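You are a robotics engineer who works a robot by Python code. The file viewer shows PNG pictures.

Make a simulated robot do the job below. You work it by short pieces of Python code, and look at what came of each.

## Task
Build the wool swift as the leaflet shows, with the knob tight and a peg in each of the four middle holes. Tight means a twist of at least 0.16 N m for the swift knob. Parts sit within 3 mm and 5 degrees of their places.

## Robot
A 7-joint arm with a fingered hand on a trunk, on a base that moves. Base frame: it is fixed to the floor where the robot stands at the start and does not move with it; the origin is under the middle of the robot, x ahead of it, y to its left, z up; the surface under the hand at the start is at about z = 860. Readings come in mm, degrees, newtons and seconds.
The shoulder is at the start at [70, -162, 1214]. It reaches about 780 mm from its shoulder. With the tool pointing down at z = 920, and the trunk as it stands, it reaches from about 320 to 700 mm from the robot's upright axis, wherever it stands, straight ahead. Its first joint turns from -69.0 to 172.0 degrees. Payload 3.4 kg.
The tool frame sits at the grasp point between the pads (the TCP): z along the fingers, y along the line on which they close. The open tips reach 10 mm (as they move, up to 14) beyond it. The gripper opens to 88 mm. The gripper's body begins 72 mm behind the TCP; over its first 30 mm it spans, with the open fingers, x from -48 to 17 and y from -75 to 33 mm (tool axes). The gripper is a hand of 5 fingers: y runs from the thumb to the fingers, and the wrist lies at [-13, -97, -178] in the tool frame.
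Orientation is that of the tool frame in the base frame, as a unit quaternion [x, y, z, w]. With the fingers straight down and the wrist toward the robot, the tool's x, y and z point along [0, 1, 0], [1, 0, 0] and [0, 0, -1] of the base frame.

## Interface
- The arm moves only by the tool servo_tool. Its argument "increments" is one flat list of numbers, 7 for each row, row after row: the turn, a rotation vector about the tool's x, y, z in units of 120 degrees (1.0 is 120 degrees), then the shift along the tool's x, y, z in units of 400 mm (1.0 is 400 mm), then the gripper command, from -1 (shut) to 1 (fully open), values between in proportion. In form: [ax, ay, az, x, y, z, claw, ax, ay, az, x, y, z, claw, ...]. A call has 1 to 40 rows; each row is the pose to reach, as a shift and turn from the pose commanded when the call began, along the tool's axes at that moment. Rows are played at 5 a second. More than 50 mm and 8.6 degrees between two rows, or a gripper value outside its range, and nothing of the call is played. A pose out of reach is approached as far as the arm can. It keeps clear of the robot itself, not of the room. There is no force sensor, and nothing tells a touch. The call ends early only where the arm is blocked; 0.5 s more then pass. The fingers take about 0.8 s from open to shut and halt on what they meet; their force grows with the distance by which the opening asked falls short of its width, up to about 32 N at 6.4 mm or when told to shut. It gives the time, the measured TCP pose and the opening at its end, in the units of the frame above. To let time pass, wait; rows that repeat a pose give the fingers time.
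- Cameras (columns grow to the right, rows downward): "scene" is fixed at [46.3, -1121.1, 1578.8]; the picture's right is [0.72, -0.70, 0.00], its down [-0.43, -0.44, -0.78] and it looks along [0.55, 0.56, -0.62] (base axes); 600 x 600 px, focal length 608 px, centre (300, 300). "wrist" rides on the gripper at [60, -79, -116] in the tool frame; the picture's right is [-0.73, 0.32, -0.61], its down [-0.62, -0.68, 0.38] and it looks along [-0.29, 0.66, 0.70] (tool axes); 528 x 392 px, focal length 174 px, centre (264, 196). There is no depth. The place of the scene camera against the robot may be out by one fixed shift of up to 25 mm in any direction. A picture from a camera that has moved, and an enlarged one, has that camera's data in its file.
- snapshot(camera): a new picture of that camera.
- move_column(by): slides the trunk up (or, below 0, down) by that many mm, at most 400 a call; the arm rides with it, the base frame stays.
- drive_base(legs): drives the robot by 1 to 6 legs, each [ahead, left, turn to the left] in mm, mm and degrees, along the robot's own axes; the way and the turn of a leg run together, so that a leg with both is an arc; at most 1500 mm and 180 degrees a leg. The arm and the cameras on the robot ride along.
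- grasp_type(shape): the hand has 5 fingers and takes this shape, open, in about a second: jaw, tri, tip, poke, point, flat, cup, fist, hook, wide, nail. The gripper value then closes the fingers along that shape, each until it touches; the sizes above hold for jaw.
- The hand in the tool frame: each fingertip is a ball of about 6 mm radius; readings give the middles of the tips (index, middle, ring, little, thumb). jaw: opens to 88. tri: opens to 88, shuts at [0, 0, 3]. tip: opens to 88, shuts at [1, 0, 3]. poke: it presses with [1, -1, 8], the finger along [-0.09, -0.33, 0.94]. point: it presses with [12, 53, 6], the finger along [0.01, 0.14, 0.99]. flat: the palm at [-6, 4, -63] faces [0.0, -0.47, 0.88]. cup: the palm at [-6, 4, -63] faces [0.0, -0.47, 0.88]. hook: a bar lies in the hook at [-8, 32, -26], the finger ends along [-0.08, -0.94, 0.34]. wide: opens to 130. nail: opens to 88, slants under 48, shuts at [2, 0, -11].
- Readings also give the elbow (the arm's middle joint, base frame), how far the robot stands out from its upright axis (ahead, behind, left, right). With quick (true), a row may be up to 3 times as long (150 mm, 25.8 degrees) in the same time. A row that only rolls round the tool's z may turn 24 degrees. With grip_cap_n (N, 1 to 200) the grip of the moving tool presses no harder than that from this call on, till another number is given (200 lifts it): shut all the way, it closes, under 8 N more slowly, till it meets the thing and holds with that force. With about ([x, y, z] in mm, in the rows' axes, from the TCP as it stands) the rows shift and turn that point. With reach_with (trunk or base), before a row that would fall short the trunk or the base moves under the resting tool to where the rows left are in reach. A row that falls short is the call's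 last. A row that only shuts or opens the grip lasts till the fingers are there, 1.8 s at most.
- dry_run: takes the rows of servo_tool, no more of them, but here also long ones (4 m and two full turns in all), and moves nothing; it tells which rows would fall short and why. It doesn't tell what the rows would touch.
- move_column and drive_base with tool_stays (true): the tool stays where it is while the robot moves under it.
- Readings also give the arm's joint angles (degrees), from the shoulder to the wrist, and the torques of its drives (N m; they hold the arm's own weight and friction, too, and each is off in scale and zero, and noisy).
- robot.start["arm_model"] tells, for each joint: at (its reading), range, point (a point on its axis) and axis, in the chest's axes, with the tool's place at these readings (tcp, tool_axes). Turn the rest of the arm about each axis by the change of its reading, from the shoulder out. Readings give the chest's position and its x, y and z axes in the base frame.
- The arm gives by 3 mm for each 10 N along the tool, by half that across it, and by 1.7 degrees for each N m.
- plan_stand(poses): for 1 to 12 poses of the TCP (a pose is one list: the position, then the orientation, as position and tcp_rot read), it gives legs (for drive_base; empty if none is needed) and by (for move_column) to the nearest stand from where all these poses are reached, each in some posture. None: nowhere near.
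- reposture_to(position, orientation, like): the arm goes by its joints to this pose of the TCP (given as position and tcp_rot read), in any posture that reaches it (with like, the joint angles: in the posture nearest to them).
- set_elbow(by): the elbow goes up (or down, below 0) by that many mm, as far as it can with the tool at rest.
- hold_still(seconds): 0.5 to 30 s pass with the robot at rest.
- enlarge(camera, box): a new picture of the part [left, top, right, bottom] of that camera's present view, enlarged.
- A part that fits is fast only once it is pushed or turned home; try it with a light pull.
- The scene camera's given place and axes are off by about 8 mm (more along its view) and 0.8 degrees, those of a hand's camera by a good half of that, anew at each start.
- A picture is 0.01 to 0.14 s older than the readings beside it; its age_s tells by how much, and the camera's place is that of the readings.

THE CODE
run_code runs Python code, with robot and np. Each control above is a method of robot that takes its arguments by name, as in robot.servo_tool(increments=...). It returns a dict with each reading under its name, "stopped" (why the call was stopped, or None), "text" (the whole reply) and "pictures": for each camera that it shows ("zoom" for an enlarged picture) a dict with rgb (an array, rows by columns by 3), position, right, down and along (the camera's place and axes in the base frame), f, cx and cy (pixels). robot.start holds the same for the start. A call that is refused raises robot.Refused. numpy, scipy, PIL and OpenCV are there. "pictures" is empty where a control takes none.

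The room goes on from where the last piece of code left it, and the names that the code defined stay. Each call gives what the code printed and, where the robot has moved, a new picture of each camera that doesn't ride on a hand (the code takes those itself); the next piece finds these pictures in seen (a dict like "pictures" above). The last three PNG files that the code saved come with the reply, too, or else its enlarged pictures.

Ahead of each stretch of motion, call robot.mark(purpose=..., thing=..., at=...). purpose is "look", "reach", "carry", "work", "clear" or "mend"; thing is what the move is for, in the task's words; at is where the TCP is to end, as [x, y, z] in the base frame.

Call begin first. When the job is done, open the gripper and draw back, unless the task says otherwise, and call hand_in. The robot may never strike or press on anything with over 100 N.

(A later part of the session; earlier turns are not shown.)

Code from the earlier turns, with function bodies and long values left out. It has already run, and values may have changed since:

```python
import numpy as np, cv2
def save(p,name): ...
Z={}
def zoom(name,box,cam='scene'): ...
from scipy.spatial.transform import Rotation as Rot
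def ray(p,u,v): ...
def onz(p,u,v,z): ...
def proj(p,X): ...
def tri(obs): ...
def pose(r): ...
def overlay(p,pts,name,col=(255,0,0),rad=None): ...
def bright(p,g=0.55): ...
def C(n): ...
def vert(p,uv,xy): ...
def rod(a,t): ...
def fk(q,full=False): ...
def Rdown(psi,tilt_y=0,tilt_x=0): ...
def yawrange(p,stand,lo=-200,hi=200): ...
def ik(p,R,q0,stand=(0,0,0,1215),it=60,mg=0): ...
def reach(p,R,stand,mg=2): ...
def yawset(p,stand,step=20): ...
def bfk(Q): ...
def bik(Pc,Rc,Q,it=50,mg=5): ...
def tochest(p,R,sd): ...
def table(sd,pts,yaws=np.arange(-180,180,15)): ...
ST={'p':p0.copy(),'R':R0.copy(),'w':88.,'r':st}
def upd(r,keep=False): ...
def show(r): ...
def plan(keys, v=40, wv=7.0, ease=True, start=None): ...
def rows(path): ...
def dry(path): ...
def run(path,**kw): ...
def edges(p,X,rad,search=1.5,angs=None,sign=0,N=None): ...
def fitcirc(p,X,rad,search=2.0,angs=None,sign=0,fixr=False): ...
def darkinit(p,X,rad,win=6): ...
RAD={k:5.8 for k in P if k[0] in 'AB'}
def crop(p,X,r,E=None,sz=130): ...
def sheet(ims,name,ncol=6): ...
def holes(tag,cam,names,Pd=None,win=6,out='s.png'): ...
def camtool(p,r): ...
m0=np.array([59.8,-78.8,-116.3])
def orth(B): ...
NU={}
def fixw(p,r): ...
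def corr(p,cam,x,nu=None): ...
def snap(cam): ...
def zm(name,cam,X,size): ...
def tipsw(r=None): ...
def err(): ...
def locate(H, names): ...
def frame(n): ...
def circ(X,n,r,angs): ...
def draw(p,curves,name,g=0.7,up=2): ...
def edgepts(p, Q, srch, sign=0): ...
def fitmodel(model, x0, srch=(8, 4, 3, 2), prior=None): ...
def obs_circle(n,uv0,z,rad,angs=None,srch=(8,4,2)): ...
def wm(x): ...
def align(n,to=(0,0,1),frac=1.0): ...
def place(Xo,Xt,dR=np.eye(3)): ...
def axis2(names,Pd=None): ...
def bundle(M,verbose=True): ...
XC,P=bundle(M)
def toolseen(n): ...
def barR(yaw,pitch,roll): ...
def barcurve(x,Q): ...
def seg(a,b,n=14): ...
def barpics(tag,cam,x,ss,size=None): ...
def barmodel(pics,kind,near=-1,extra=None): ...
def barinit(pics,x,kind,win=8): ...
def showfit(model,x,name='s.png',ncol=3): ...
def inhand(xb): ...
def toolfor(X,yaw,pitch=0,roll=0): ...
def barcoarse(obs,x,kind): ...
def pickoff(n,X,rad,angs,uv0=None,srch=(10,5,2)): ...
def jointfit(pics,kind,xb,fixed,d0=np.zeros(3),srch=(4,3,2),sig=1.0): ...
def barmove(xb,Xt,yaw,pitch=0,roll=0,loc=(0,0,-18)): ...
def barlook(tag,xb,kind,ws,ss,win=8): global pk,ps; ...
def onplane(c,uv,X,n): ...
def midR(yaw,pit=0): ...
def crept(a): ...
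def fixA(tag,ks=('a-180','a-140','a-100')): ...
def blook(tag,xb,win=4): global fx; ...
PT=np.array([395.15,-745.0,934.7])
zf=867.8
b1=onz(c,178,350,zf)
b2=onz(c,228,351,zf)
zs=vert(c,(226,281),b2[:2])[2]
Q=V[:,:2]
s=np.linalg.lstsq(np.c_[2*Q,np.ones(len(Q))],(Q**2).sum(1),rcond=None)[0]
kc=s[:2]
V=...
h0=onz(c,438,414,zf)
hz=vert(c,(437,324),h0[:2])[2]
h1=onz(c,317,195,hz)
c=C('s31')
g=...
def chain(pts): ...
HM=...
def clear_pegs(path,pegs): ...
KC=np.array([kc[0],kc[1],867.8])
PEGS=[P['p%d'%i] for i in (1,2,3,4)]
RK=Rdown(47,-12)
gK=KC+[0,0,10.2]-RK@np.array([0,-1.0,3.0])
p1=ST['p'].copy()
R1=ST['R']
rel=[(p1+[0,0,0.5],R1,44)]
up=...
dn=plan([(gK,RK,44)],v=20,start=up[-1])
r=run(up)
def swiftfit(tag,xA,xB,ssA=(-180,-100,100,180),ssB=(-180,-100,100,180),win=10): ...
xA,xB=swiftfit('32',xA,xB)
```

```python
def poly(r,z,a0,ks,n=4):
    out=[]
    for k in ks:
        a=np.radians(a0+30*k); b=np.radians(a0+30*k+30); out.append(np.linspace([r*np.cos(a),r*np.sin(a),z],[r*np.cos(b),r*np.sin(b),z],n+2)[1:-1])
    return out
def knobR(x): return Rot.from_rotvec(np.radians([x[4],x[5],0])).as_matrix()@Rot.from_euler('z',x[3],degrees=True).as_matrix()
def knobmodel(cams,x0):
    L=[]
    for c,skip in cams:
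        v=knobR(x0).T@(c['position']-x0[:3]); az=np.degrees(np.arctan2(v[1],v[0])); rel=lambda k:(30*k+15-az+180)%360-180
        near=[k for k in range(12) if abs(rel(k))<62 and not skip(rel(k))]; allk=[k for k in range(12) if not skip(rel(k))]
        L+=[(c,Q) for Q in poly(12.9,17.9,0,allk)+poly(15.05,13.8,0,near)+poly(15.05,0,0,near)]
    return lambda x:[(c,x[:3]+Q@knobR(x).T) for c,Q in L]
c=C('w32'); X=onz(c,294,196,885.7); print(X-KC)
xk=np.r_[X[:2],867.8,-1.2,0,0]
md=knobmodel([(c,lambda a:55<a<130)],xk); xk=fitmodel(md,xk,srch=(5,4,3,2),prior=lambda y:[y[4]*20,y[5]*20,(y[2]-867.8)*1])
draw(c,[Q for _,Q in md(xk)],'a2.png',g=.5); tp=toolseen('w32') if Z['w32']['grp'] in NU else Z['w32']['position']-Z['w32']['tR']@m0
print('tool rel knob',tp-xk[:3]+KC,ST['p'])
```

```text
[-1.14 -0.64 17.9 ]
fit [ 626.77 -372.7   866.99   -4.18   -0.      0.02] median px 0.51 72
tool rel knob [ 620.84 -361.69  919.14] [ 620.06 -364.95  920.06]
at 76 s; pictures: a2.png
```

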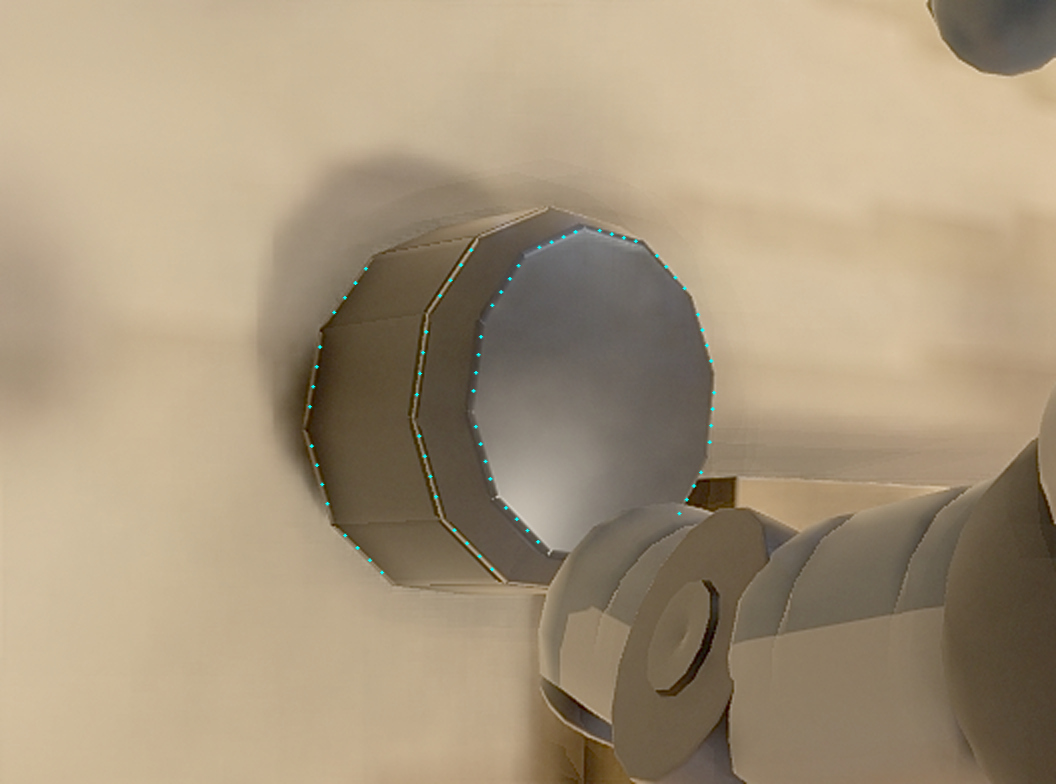

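```python
off=np.array([0.7,2.9,-1.0])
r=run(plan([(gK-off+[0,0,0.2],RK,44)],v=18)); print(r['fingertips'],r['joint torques'],r['elbow'])
zm('w33','wrist',KC+[0,0,10],100); c=C('w33'); zm('s33','scene',KC+[0,0,35],80)
overlay(bright(C('s33')),tipsw(),'a1.png',rad=6)
xk=np.r_[KC,-4,0,0]; 
im=draw(c,[Q for _,Q in knobmodel([(c,lambda a:False)],xk)(xk)]+[tipsw()],'a2.png',g=.5)
```

```text
t 77.5 stopped None pos [ 624.9 -372.9  880.3] psi 46.94 z [0.1507, -0.1386, -0.9788] w 44.2 q [62.2, 75.3, -69.5, 115.4, 70.8, -49.5, -2.8] err [-0.54  0.62 -1.83]
[[6.5, 28.5, 3.0], [-8.1, 27.3, 3.3], [-20.9, -6.9, -46.6], [-31.3, -6.6, -53.1], [-0.8, -28.8, 2.4]] [8.05, 4.33, 5.14, 1.09, -0.04, 0.4, 0.08] [331.3, -586.3, 1073.2]
at 78 s; pictures: scene, a1.png, a2.png
```

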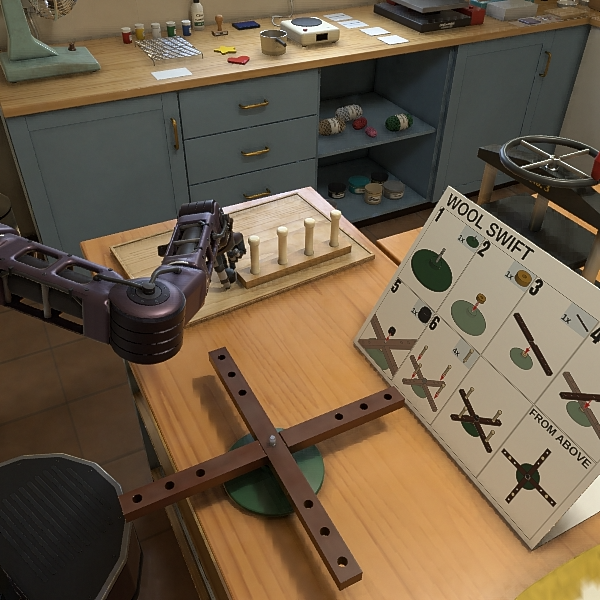

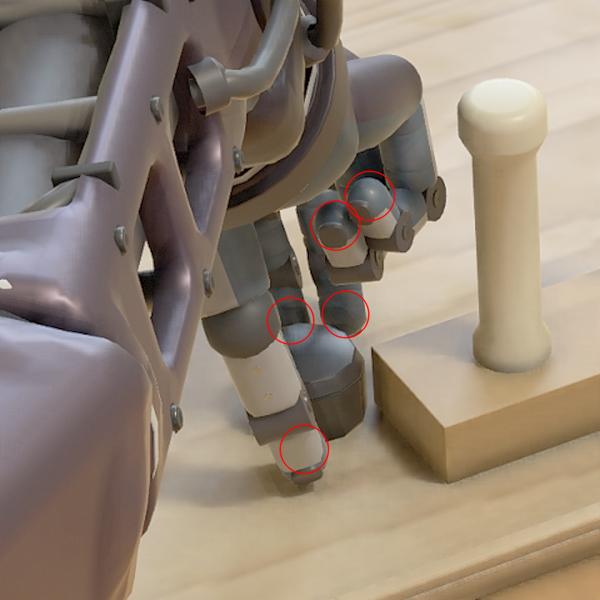

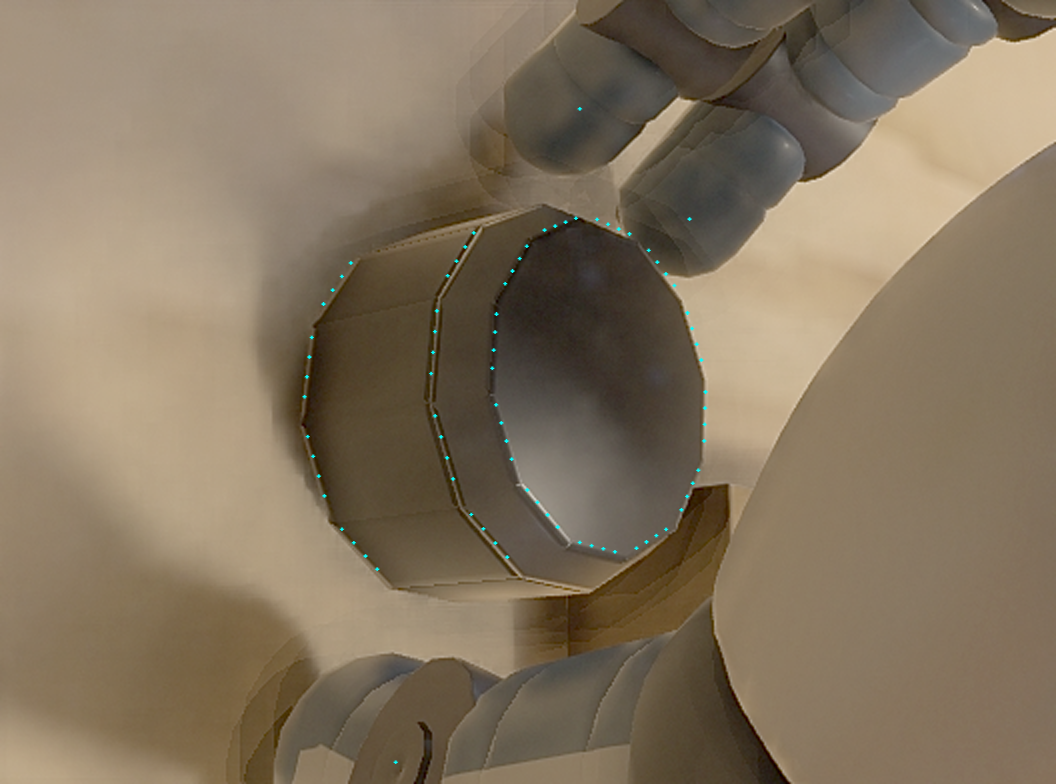

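```python
p1=ST['p']+[1.0,1.3,0.4]
r=run([(p1,RK,40),(p1,RK,0)],grip_cap_n=12); print(r['fingertips'],r['joint torques'])
zm('w34','wrist',KC+[0,0,10],100); c=C('w34'); zm('s34','scene',KC+[0,0,25],60)
overlay(bright(C('s34')),tipsw(),'a1.png',rad=6)
im=draw(c,[Q for _,Q in knobmodel([(c,lambda a:False)],xk)(xk)]+[tipsw()],'a2.png',g=.5)
```

```text
t 79.0 stopped None pos [ 627.8 -371.8  880.1] psi 46.94 z [0.1507, -0.1386, -0.9788] w 23.1 q [62.3, 74.9, -69.4, 115.2, 70.7, -49.8, -2.6] err [ 1.36  0.42 -2.43]
[[6.9, 17.1, 3.4], [-9.5, 17.2, 2.5], [-20.5, -6.2, -48.7], [-31.3, -6.6, -53.1], [-0.5, -18.2, 1.9]] [7.95, 5.11, 5.27, 1.2, -0.01, 0.51, 0.05]
at 79 s; pictures: scene, a1.png, a2.png
```

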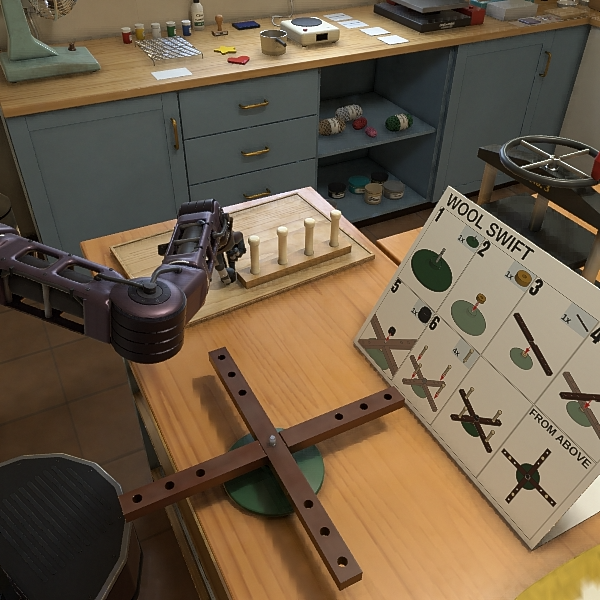

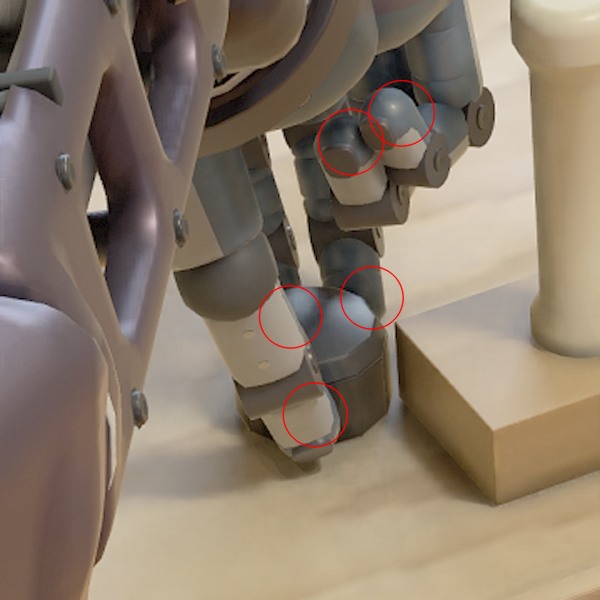

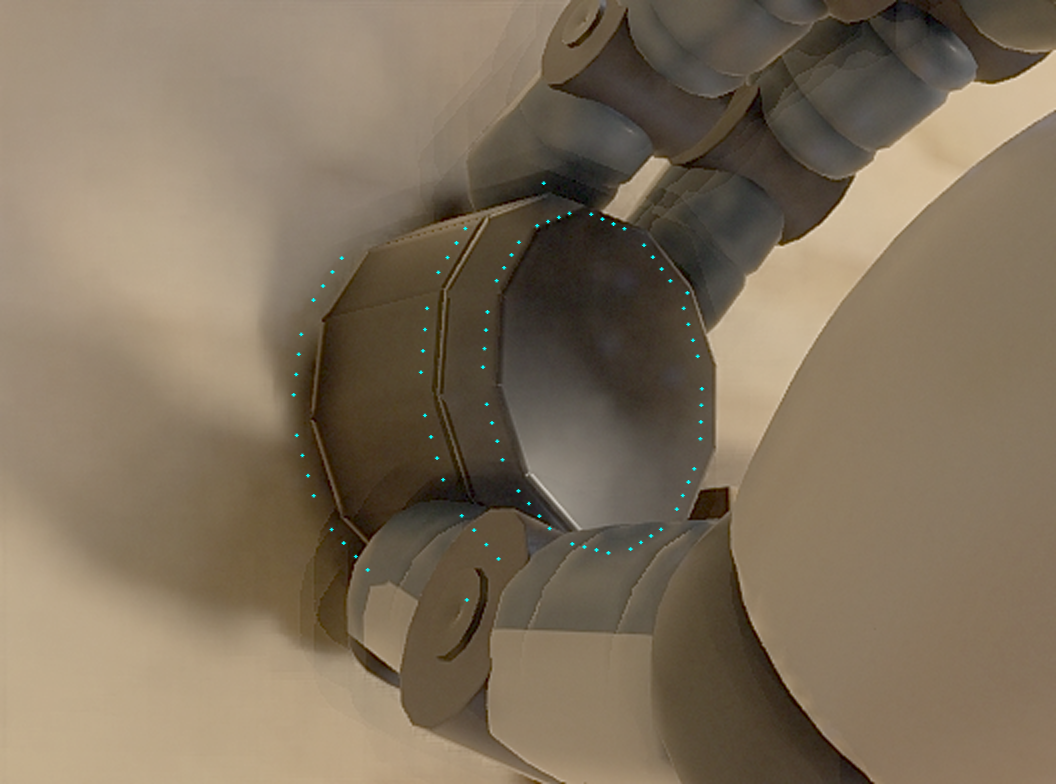

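```python
xk=np.r_[KC+[1,-0.8,0],-4,0,0]; md=knobmodel([(c,lambda a:20<a<130 or a<-100 and a>-170)],xk); xk=fitmodel(md,xk,srch=(6,4,3,2),prior=lambda y:[y[4]*20,y[5]*20,(y[2]-867.3)*2])
def toolof(n):
    p=Z[n]; B=orth(np.array([p['right'],p['down'],p['along']]).T); return p['position']+B@NU.get(p['grp'],np.zeros(6))[:3]-p['tR']@m0,p['tR']
tp,tR=toolof('w34'); kp=tR.T@(xk[:3]-tp); kn=tR.T@[0,0,1.]; print(kp,kn)
PT=np.array([395.18,-745.26,934.65])
def kpose(psi,z,t=-12): R=Rdown(psi,t); return np.array([PT[0],PT[1],z])-R@kp,R
for psi in (47,35,25,15):
    pa=[(ST['p']-RK[:,2]*50,RK,0),(np.array([570,-420,975]),Rdown(42,-12),0),(*kpose(psi,962),0),(*kpose(psi,934),0)]+[(*kpose(a,933),0) for a in range(psi-15,-200,-15)]
    r=robot.dry_run(increments=rows(pa)); print(psi,[a for a in range(psi-15,-200,-15)],r['text'][:700]); print()
```

```text
fit [ 628.47 -371.87  867.32   -2.78   -0.01   -0.01] median px 0.54 45
[ 1.84  0.49 12.82] [-0.21 -0.   -0.98]
47 [32, 17, 2, -13, -28, -43, -58, -73, -88, -103, -118, -133, -148, -163, -178, -193] would fall short: row 12, 13, 14, 15, 16, 17, 18, 19, 20 (row 12: joint 2, 5 at its end (1 is at the shoulder); short by 1.0 mm and 11.0 degrees; no clear posture reaches the last pose from here; it does with the base 0.0 mm ahead and -100.0 to the left; it does with the tool turned by [-13.0, -8.0, -2.0] degrees about the base axes; with reach_with the robot looks for a place from which the rows are in reach)
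fingertips at the last pose, as now bent (base frame): [[378.0, -748.0, 941.0], [381.0, -733.0, 945.0], [404.0, -737.0, 998.0], [407.0, -728.0, 1004.0], [413.0, -749.0, 944.0]]

35 [20, 5, -10, -25, -40, -55, -70, -85, -100, -115, -130, -145, -160, -175, -190] would fall short: row 16, 17, 18, 19 (row 16: joint 6 at its end (1 is at the shoulder); short by 1.0 mm and 151.0 degrees; no clear posture reaches the last pose from here; it does with the base 0.0 mm ahead and -100.0 to the left; it does with the tool turned by [-12.0, -8.0, -2.0] degrees about the base axes; with reach_with the robot looks for a place from which the rows are in reach)
fingertips at the last pose, as now bent (base frame): [[378.0, -749.0, 941.0], [381.0, -734.0, 945.0], [404.0, -736.0, 998.0], [406.0, -728.0, 1004.0], [414.0, -748.0, 944.0]]

25 [10, -5, -20, -35, -50, -65, -80, -95, -110, -125, -140, -155, -170, -185] would fall short: row 15, 16, 17, 18 (row 15: joint 6 at its end (1 is at the shoulder); short by 1.0 mm and 156.0 degrees; no clear posture reaches the last pose from here; it does with the base 100.0 mm ahead and 0.0 to the left; it does with the tool turned by [-11.0, -9.0, -2.0] degrees about the base axes; with reach_with the robot looks for a place from which the rows are in reach)
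fingertips at the last pose, as now bent (base frame): [[378.0, -750.0, 941.0], [380.0, -735.0, 945.0], [403.0, -735.0, 998.0], [405.0, -727.0, 1004.0], [414.0, -746.0, 944.0]]

15 [0, -15, -30, -45, -60, -75, -90, -105, -120, -135, -150, -165, -180, -195] would fall short: row 14, 15, 16, 17, 18 (row 14: joint 6 at its end (1 is at the shoulder); short by 1.0 mm and 161.0 degrees; no clear posture reaches the last pose from here; it does with the base 0.0 mm ahead and -100.0 to the left; it does with the tool turned by [-13.0, -7.0, -2.0] degrees about the base axes; with reach_with the robot looks for a place from which the rows are in reach)
fingertips at the last pose, as now bent (base frame): [[378.0, -747.0, 941.0], [382.0, -733.0, 945.0], [404.0, -737.0, 998.0], [408.0, -729.0, 1004.0], [413.0, -750.0, 944.0]]
at 79 s; pictures: scene
```

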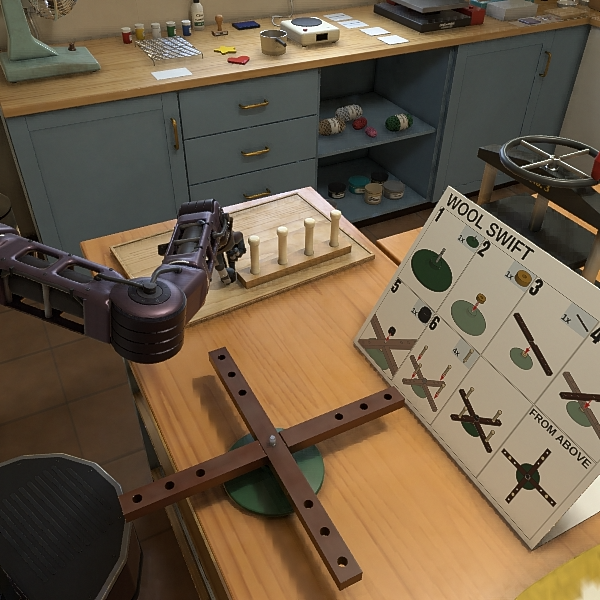

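```python
pE,RE=kpose(30,957)
path=plan([(ST['p']-RK[:,2]*30+[-1,1,0],RK,0),(np.array([600,-375,950]),RK,0),(np.array([500,-540,985]),Rdown(38,-12),0),(np.array([410,-720,985]),Rdown(31,-12),0),(pE-[0.7,1.0,-1],RE,0)],v=40)
print(clear_pegs(path,PEGS)); d=dry(path)
robot.mark(purpose='carry',thing='knob',at=pE.tolist())
if 'every row is in reach' in d['text']:
    r=run(path); print(r['fingertips'],r['elbow'])
    save(bright(snap('wrist'),.75),'w.png')
    zm('w35','wrist',PT+[0,0,12],110); save(bright(Z['w35'],.55),'a2.png')
```

```text
[11, 22, 45, 54, 72, 99, 130, 162, 195, 229, 263, 298, 334, 362, 372]
15 every row is in reach
fingertips at the last pose, as now bent (base frame): [[406.0, -731.0, 966.0], [413.0, -744.0, 970.0], [394.0, -757.0, 1023.0], [398.0, -765.0, 1029.0], [379.0, -754.0, 969.0]]
t 83.3 stopped None pos [ 396.3 -746.1  970.4] psi 30.17 z [0.1029, -0.1763, -0.9789] w 21.6 q [84.7, 120.5, -82.0, 79.3, 122.7, -70.2, -74.5] err [ 2.68 -0.35 -0.52]
[[6.7, 15.6, 2.5], [-6.6, 18.0, 3.2], [-21.3, -5.2, -54.9], [-30.6, -4.0, -58.5], [1.2, -17.2, 2.4]] [108.4, -593.9, 1128.3]
at 83 s; pictures: scene, w.png, a2.png
```

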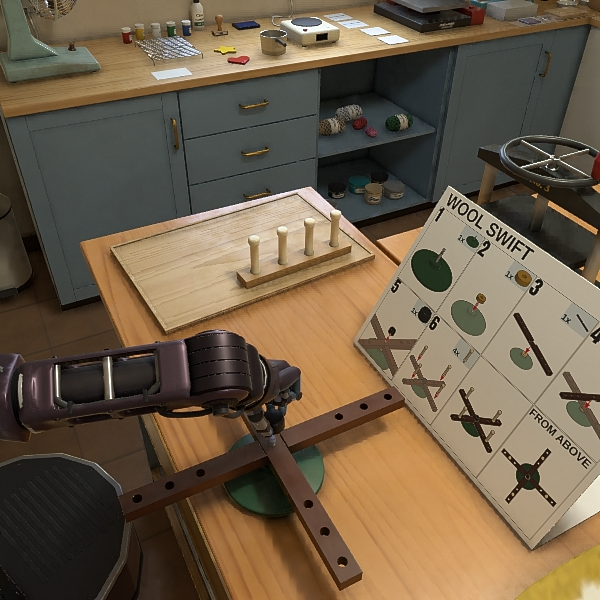

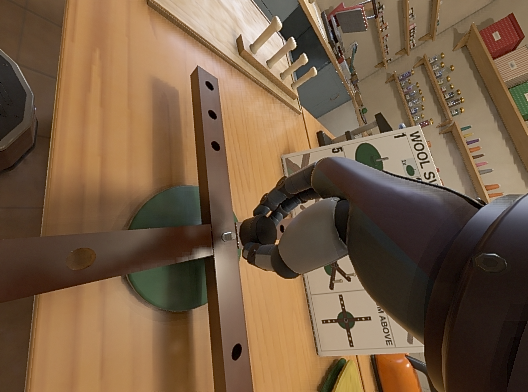

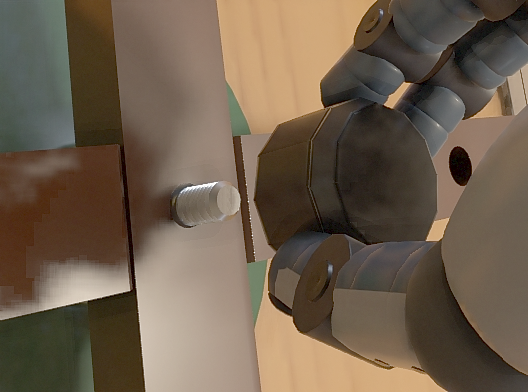

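```python
def setholes():
    for s in (-180,-140,-100,100,140,180):
        for nm,x in (('a',xA),('b',xB)):
            k='%s%d'%(nm,s); P[k]=barcurve(x,[[s,0,0]])[0]; RAD[k]=5.93
setholes(); P['pt']=PT
H=holes('w35','wrist',['b-180','b-140','b-100','b100','a-100'],out='s2.png'); locate(H,list(H))
o,Q=obs_circle('w35',proj(C('w35'),PT),PT[2],3,srch=(4,2))
zm('s35','scene',PT+[0,0,22],60); cw,cs=C('w35'),C('s35')
tp,tR=toolof('w35'); xk=np.r_[tp+tR@kp,-2.8-17,0,0]
draw(cw,[Q for _,Q in knobmodel([(cw,lambda a:False)],xk)(xk)]+[Q],'a2.png',g=.5);draw(cs,[Q for _,Q in knobmodel([(cs,lambda a:False)],xk)(xk)],'a1.png',g=.5);print(xk)
```

```text
b-180 [ 449.85 -574.79  921.76] [ 0.18 -1.26  0.  ] r 5.88 e 0.03 60
b-140 [ 437.87 -612.61  921.74] [ 0.31 -0.97  0.  ] r 5.87 e 0.04 60
b-100 [ 425.89 -650.44  921.71] [ 0.44 -0.68  0.  ] r 5.88 e 0.03 60
b100 [ 365.8  -840.09  921.58] [0.93 0.28 0.  ] r 5.91 e 0.02 60
a-100 [ 491.17 -775.57  921.67] [ 0.34 -0.06  0.  ] r 5.84 e 0.06 60
tool by sight [ 394.79 -745.88  971.37] rot [ 0.   -0.01  0.04] res 0.45816501074860433
fit [ 395.34 -745.31    3.  ] median px 0.11 71
[ 395.56 -746.39  958.44  -19.8     0.      0.  ]
at 83 s; pictures: s2.png, a2.png, a1.png
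```

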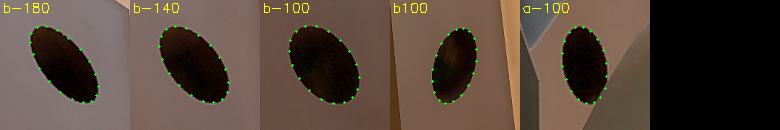

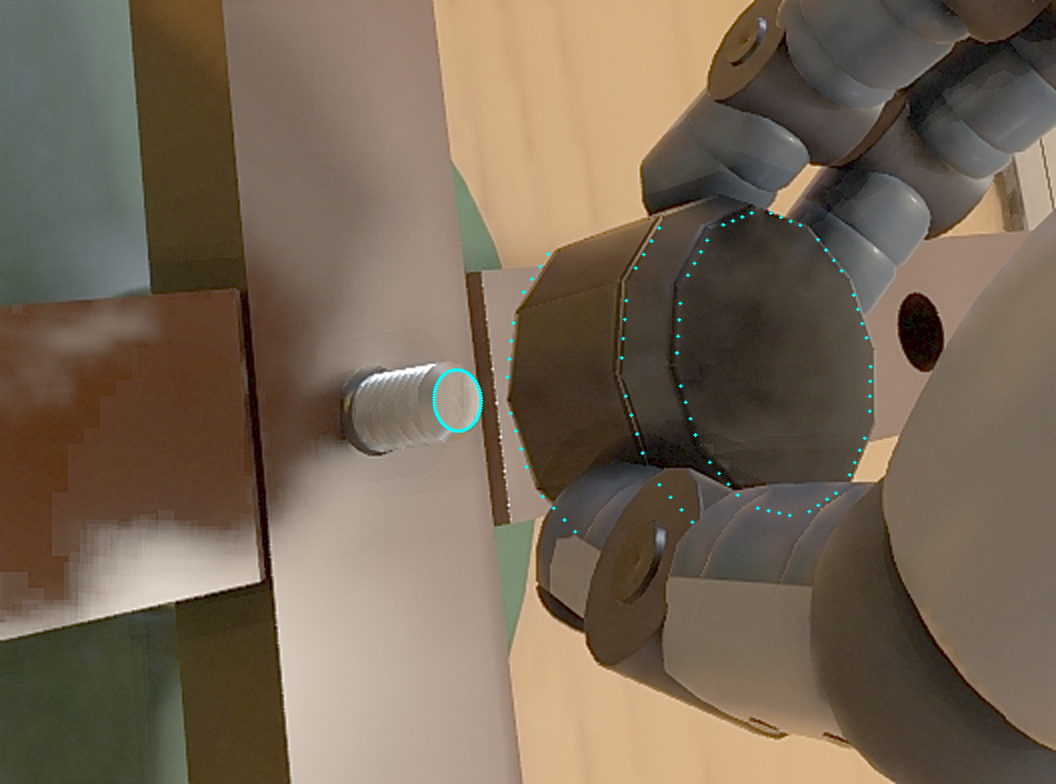

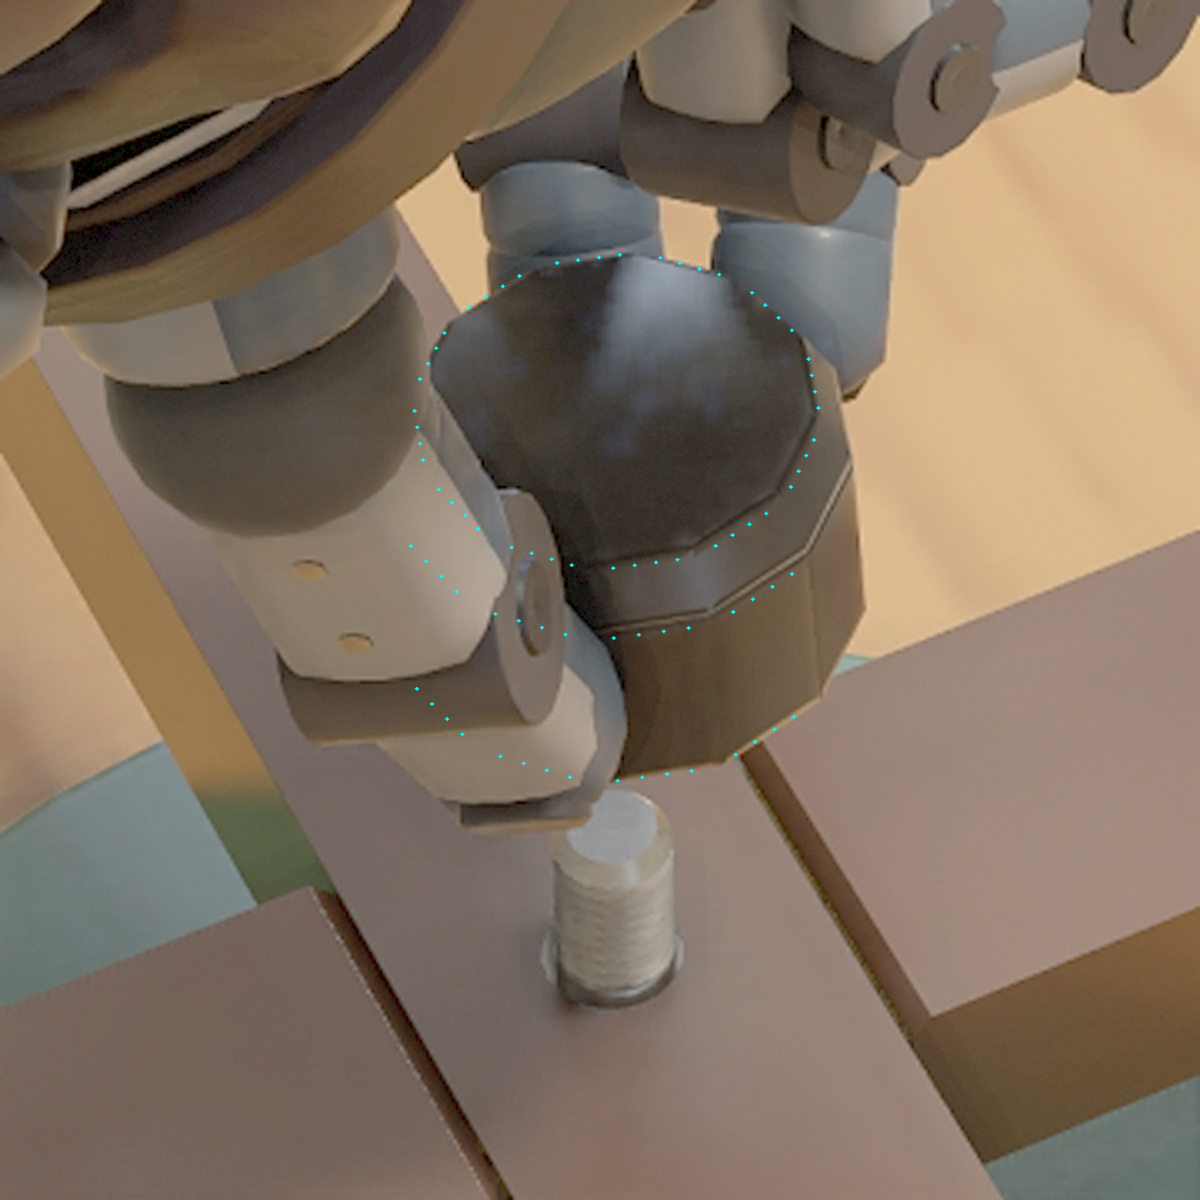

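```python
md=knobmodel([(cw,lambda a:20<a<130),(cs,lambda a:-110<a<-10)],xk); xk=fitmodel(md,xk,srch=(6,4,3,2))
sheet([draw(cw,[Q for c_,Q in md(xk) if c_ is cw],None,g=.5,up=1),np.pad(cv2.resize(draw(cs,[Q for c_,Q in md(xk) if c_ is cs],None,g=.5,up=1),(392,392)),((0,0),(0,136),(0,0)))],'s.png',2)
nk=knobR(xk)[:,2]; print(nk)
dR=align(nk); path=[]
for z in (950,942,937,934.5,932.5,931):
    pn,Rn=place(xk[:3],[PT[0],PT[1],z],dR); path.append((pn,Rn,0))
r=run(path); print(r['fingertips'],r['joint torques'])
xk0=xk.copy(); xk=np.r_[PT[:2],931,xk[3],0,0]
def klook(tag,xk,sk_w=lambda a:20<a<130,sk_s=lambda a:-110<a<-10,hs=('b-180','b-140','b-100','b100'),fit=True):
    H=holes('w'+tag,'wrist',list(hs),out='s2.png'); tp=locate(H,list(H)); print('tool-cmd',tp-ST['p'])
    zm('w'+tag,'wrist',xk[:3]+[0,0,8],100); zm('s'+tag,'scene',xk[:3]+[0,0,8],60); cw,cs=C('w'+tag),C('s'+tag)
    md=knobmodel([(cw,sk_w),(cs,sk_s)],xk)
    if fit: xk=fitmodel(md,xk,srch=(14,8,4,3,2))
    draw(cw,[Q for c_,Q in md(xk) if c_ is cw],'a2.png',g=.5); draw(cs,[Q for c_,Q in md(xk) if c_ is cs],'a1.png',g=.5,up=1)
    return xk
xk=klook('36',xk)
```

```text
fit [ 395.76 -747.05  958.53  -19.96   -2.79   -0.29] median px 0.37 92
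[-0.    0.05  1.  ]
t 84.9 stopped None pos [ 392.2 -744.8  943.6] psi 30.12 z [0.1001, -0.1337, -0.986] w 21.6 q [83.2, 120.2, -86.9, 77.6, 128.2, -67.3, -78.4] err [-0.91 -0.23  0.15]
[[6.7, 15.6, 2.5], [-8.9, 16.8, 2.9], [-21.3, -5.2, -54.9], [-30.6, -4.0, -58.5], [1.2, -17.2, 2.4]] [-1.8, 2.89, 4.17, -0.09, 0.23, -0.2, 0.05]
b-180 [ 448.24 -574.14  921.76] [-1.43 -0.61  0.  ] r 5.90 e 0.06 60
b-140 [ 436.22 -612.15  921.74] [-1.35 -0.5   0.  ] r 5.91 e 0.05 60
b-100 [ 424.16 -650.13  921.71] [-1.28 -0.37  0.  ] r 5.89 e 0.02 60
b100 [ 363.93 -840.29  921.58] [-0.94  0.08  0.  ] r 5.93 e 0.02 60
tool by sight [ 393.03 -744.38  943.83] rot [-0.    0.01  0.03] res 0.37560309474275816
tool-cmd [-0.08  0.19  0.38]
fit [ 394.72 -745.47  931.12  -20.02   -2.66   -2.16] median px 0.6 94
at 85 s; pictures: scene, s2.png, a2.png, a1.png
```

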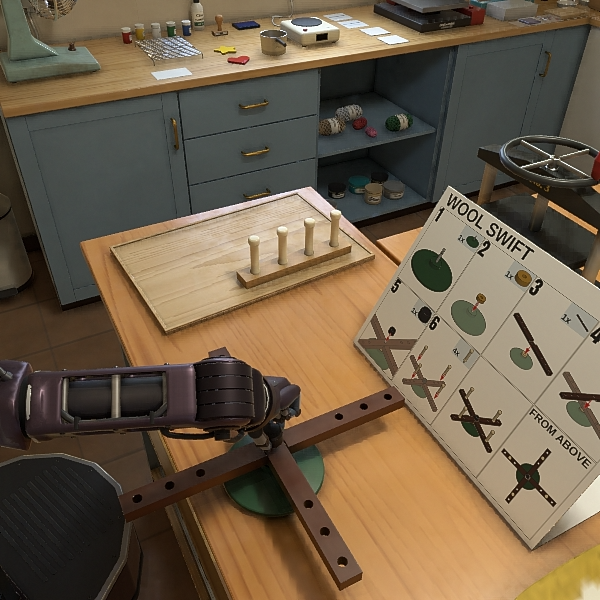

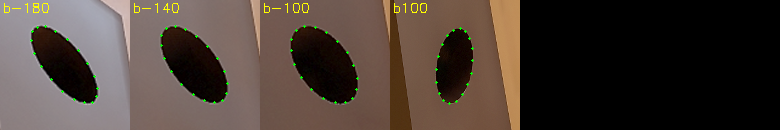

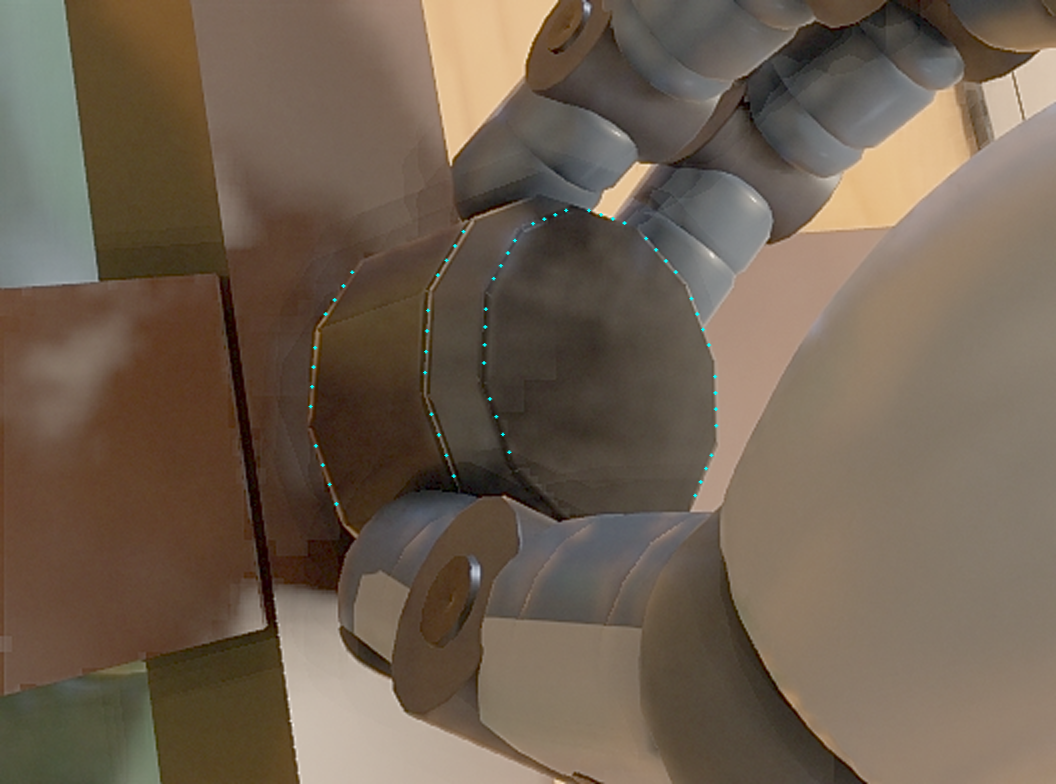

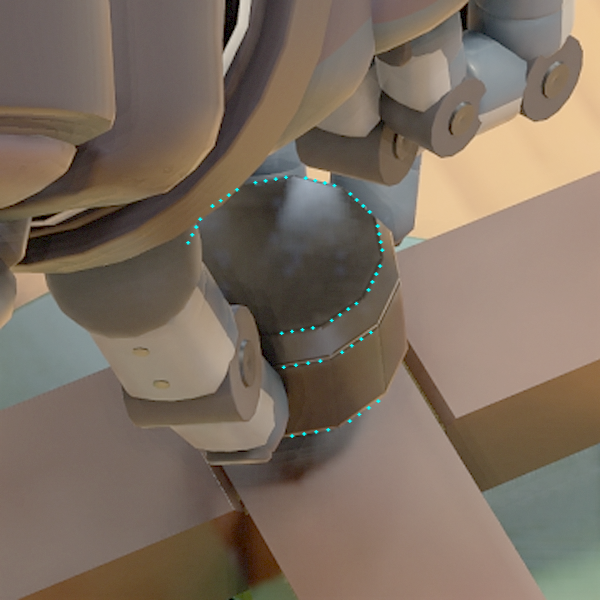

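```python
p1=ST['p']+[0.3,0.1,0]
r=run([(p1-[0,0,z],ST['R'],0) for z in (1.5,2.7,3.5)]); print(r['fingertips'],r['joint torques'])
xk=klook('37',xk-np.r_[0,0,2.5,0,0,0])
```

```text
t 85.6 stopped None pos [ 394.7 -744.1  940. ] psi 30.12 z [0.1001, -0.1337, -0.986] w 21.3 q [83.5, 120.0, -87.6, 77.6, 128.2, -66.9, -78.6] err [1.29 0.37 0.05]
[[6.7, 15.6, 2.5], [-8.9, 16.8, 2.9], [-21.3, -5.2, -54.9], [-30.6, -4.0, -58.5], [1.2, -17.2, 2.4]] [-1.71, 2.72, 4.75, 0.3, 0.33, 0.0, 0.08]
b-180 [ 450.09 -573.89  921.76] [ 0.41 -0.37  0.  ] r 5.89 e 0.05 60
b-140 [ 438.08 -611.75  921.74] [ 0.52 -0.1   0.  ] r 5.88 e 0.05 60
b-100 [ 426.05 -649.67  921.71] [0.61 0.09 0.  ] r 5.90 e 0.03 60
b100 [ 365.85 -839.87  921.58] [0.98 0.5  0.  ] r 5.94 e 0.02 60
tool by sight [ 393.48 -744.25  940.16] rot [0.02 0.01 0.04] res 0.4578700041439098
tool-cmd [0.07 0.22 0.21]
fit [ 395.11 -745.32  927.31  -17.69   -1.77   -0.54] median px 0.5 88
at 86 s; pictures: scene, s2.png, a2.png, a1.png
```

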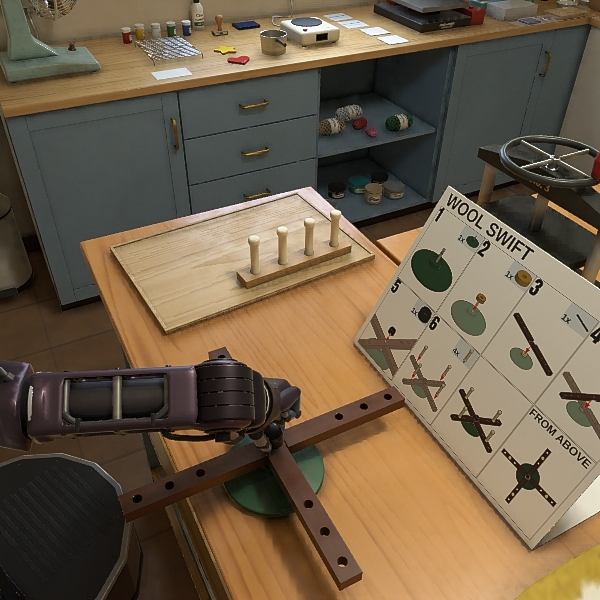

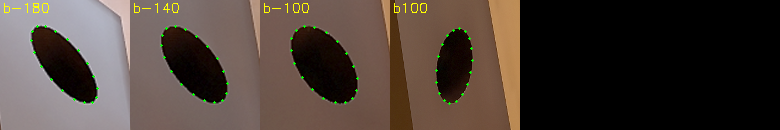

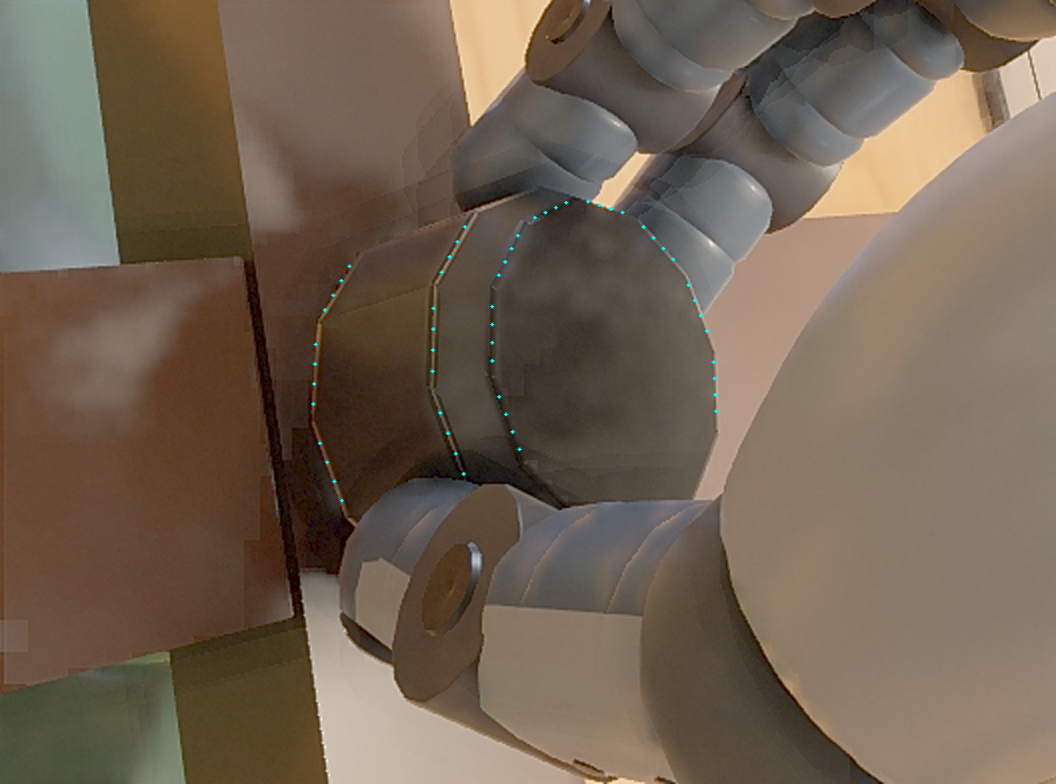

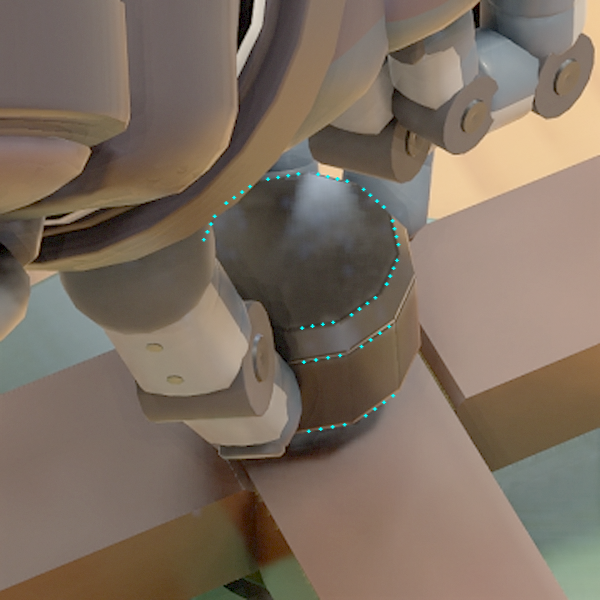

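```python
p1=ST['p'].copy()
r=run([(p1-[0,0,z],ST['R'],0) for z in (1.5,2.6,3.3)]); print(r['fingertips'],r['joint torques'])
xk=klook('38',xk-np.r_[0,0,2.0,0,0,0])
```

```text
t 86.2 stopped None pos [ 393.9 -744.9  939. ] psi 30.12 z [0.1001, -0.1337, -0.986] w 21.2 q [83.7, 120.0, -88.0, 77.5, 128.3, -66.7, -78.8] err [ 0.49 -0.43  2.35]
[[6.7, 15.6, 2.5], [-8.9, 16.8, 2.9], [-21.3, -5.2, -54.9], [-30.6, -4.0, -58.5], [1.2, -17.2, 2.4]] [-2.26, 2.38, 3.69, 0.16, 0.04, -0.31, 0.06]
b-180 [ 449.86 -573.8   921.76] [ 0.19 -0.28  0.  ] r 5.92 e 0.06 60
b-140 [ 437.7  -611.92  921.74] [ 0.14 -0.28  0.  ] r 5.94 e 0.05 60
b-100 [ 425.54 -650.06  921.71] [ 0.09 -0.29  0.  ] r 5.94 e 0.03 60
b100 [ 364.83 -840.41  921.58] [-0.04 -0.04  0.  ] r 5.93 e 0.02 60
tool by sight [ 393.69 -744.4   938.95] rot [ 0.   -0.01 -0.03] res 0.4148439734957674
tool-cmd [0.29 0.07 2.3 ]
fit [ 395.16 -745.32  926.51  -19.56    0.16    0.76] median px 0.41 93
at 86 s; pictures: scene, s2.png, a2.png, a1.png
```

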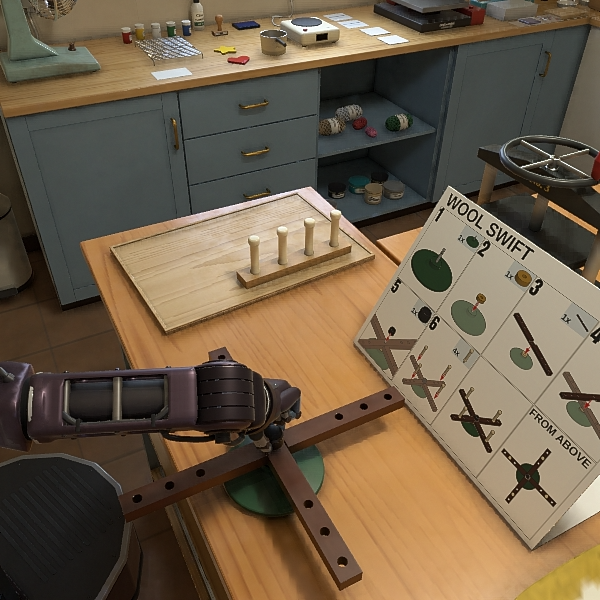

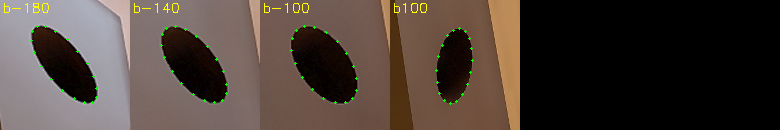

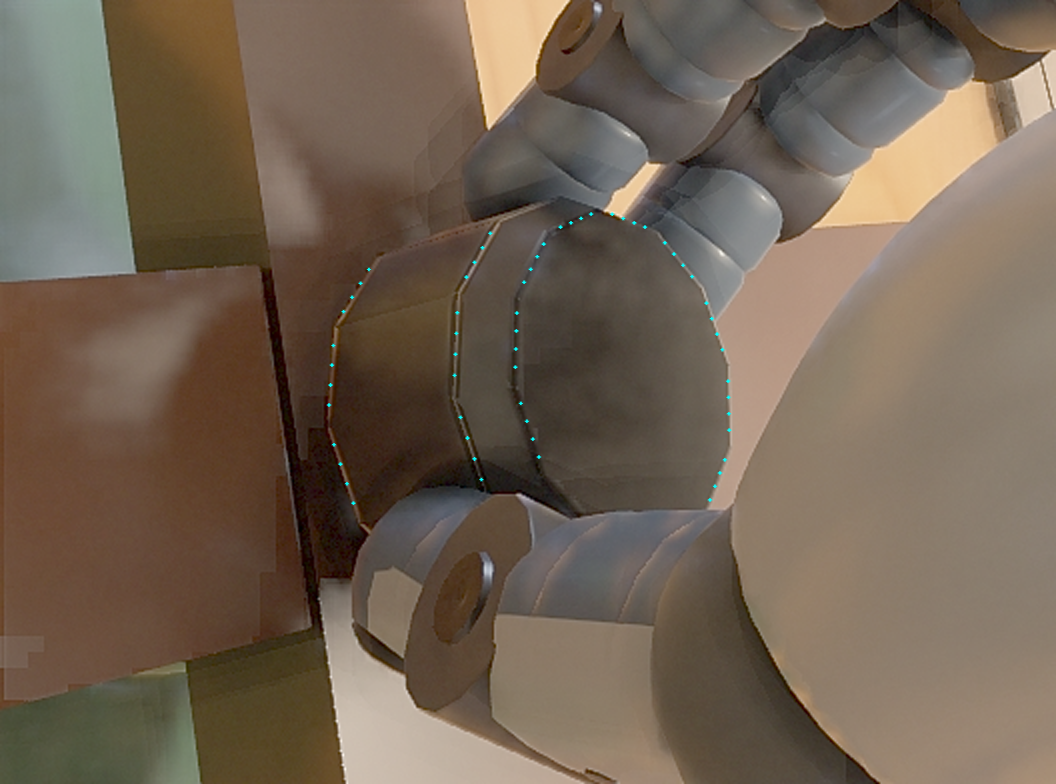

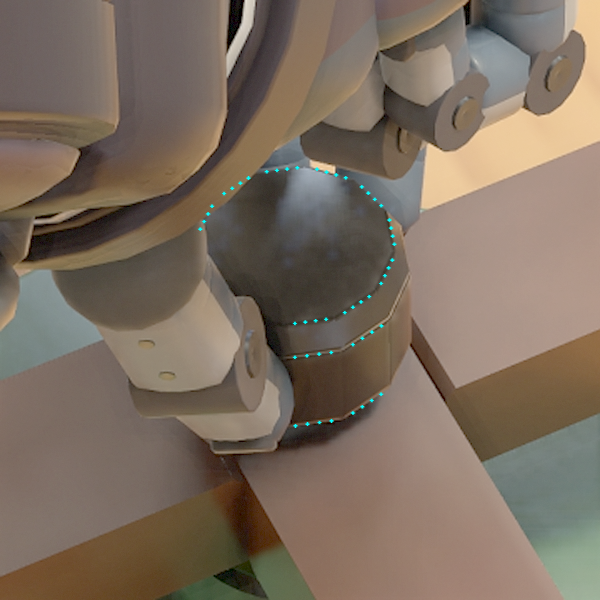

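```python
def turnpath(deg,step,cen,dz=0,w=0,start=None):
    p0_,R0_=(ST['p'],ST['R']) if start is None else start[:2]
    n=int(np.ceil(abs(deg)/step+1.0)); wts=np.ones(n); wts[0]=0.5; wts[-1]=0.5; u=np.cumsum(wts)/wts.sum(); out=[]
    for f in u:
        dR=Rot.from_euler('z',deg*f,degrees=True).as_matrix(); c3=np.array([cen[0],cen[1],0]); out.append((c3+dR@(p0_-c3)+[0,0,dz*f],dR@R0_,w))
    return out
cen=PT[:2]-[0.2,0.1]
for deg in (-160,-145,-130):
    path=turnpath(deg,8.3,cen,dz=0.2); d=robot.dry_run(increments=rows(path)); print(deg,d['text'][:200])
    if 'every row is in reach' in d['text']: break
robot.mark(purpose='work',thing='knob',at=path[-1][0].tolist())
r=run(path); print(r['text'])
save(bright(snap('wrist'),.75),'w.png')
zm('w39','wrist',xk[:3]+[0,0,8],100); zm('s39','scene',xk[:3]+[0,0,8],60); save(bright(Z['w39'],.5),'a2.png'); save(bright(Z['s39'],.5),'a1.png')
```

```text
-160 every row is in reach
fingertips at the last pose, as now bent (base frame): [[392.0, -761.0, 933.0], [380.0, -753.0, 935.0], [392.0, -733.0, 994.0], [384.0, -727.0, 1000.0], [408.0, -732.0, 934.0]]
t 90.8 stopped None pos [ 397.  -747.   937.9] psi -129.93 z [-0.1383, 0.0865, -0.9866] w 22.3 q [-4.4, 118.9, -37.5, 86.4, 95.6, -80.8, 119.9] err [ 0.24 -1.34  1.05]
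time_s: 90.8
position: [397.0, -747.0, 937.9]
tcp_rot: [0.936, -0.341, -0.08, -0.017]
gripper_width: 22.3
shape: tri
fingertips: [[6.7, 15.6, 2.5], [-8.9, 16.8, 2.9], [-20.8, -3.4, -55.2], [-30.6, -4.0, -58.5], [1.2, -17.2, 2.4]]
joint angles: [-4.4, 118.9, -37.5, 86.4, 95.6, -80.8, 119.9]
joint torques: [3.9, 13.3, 1.95, -1.21, 0.17, -0.45, -0.04]
elbow: [268.8, -579.7, 1246.5]
joints allow a turn about the tool's z of: [30.0, -160.0]
trunk travel left (down, up): [-598.0, 342.0]
robot x, y, heading: [128.3, -148.3, 5.2]
stands out: [361.0, 261.0, 261.0, 660.0]
chest position: [128.6, -150.6, 1114.4]
chest axes: [[0.9961, 0.088, -0.0004], [-0.088, 0.9961, 0.0013], [0.0005, -0.0013, 1.0]]
at 91 s; pictures: scene, w.png, a2.png, a1.png
```

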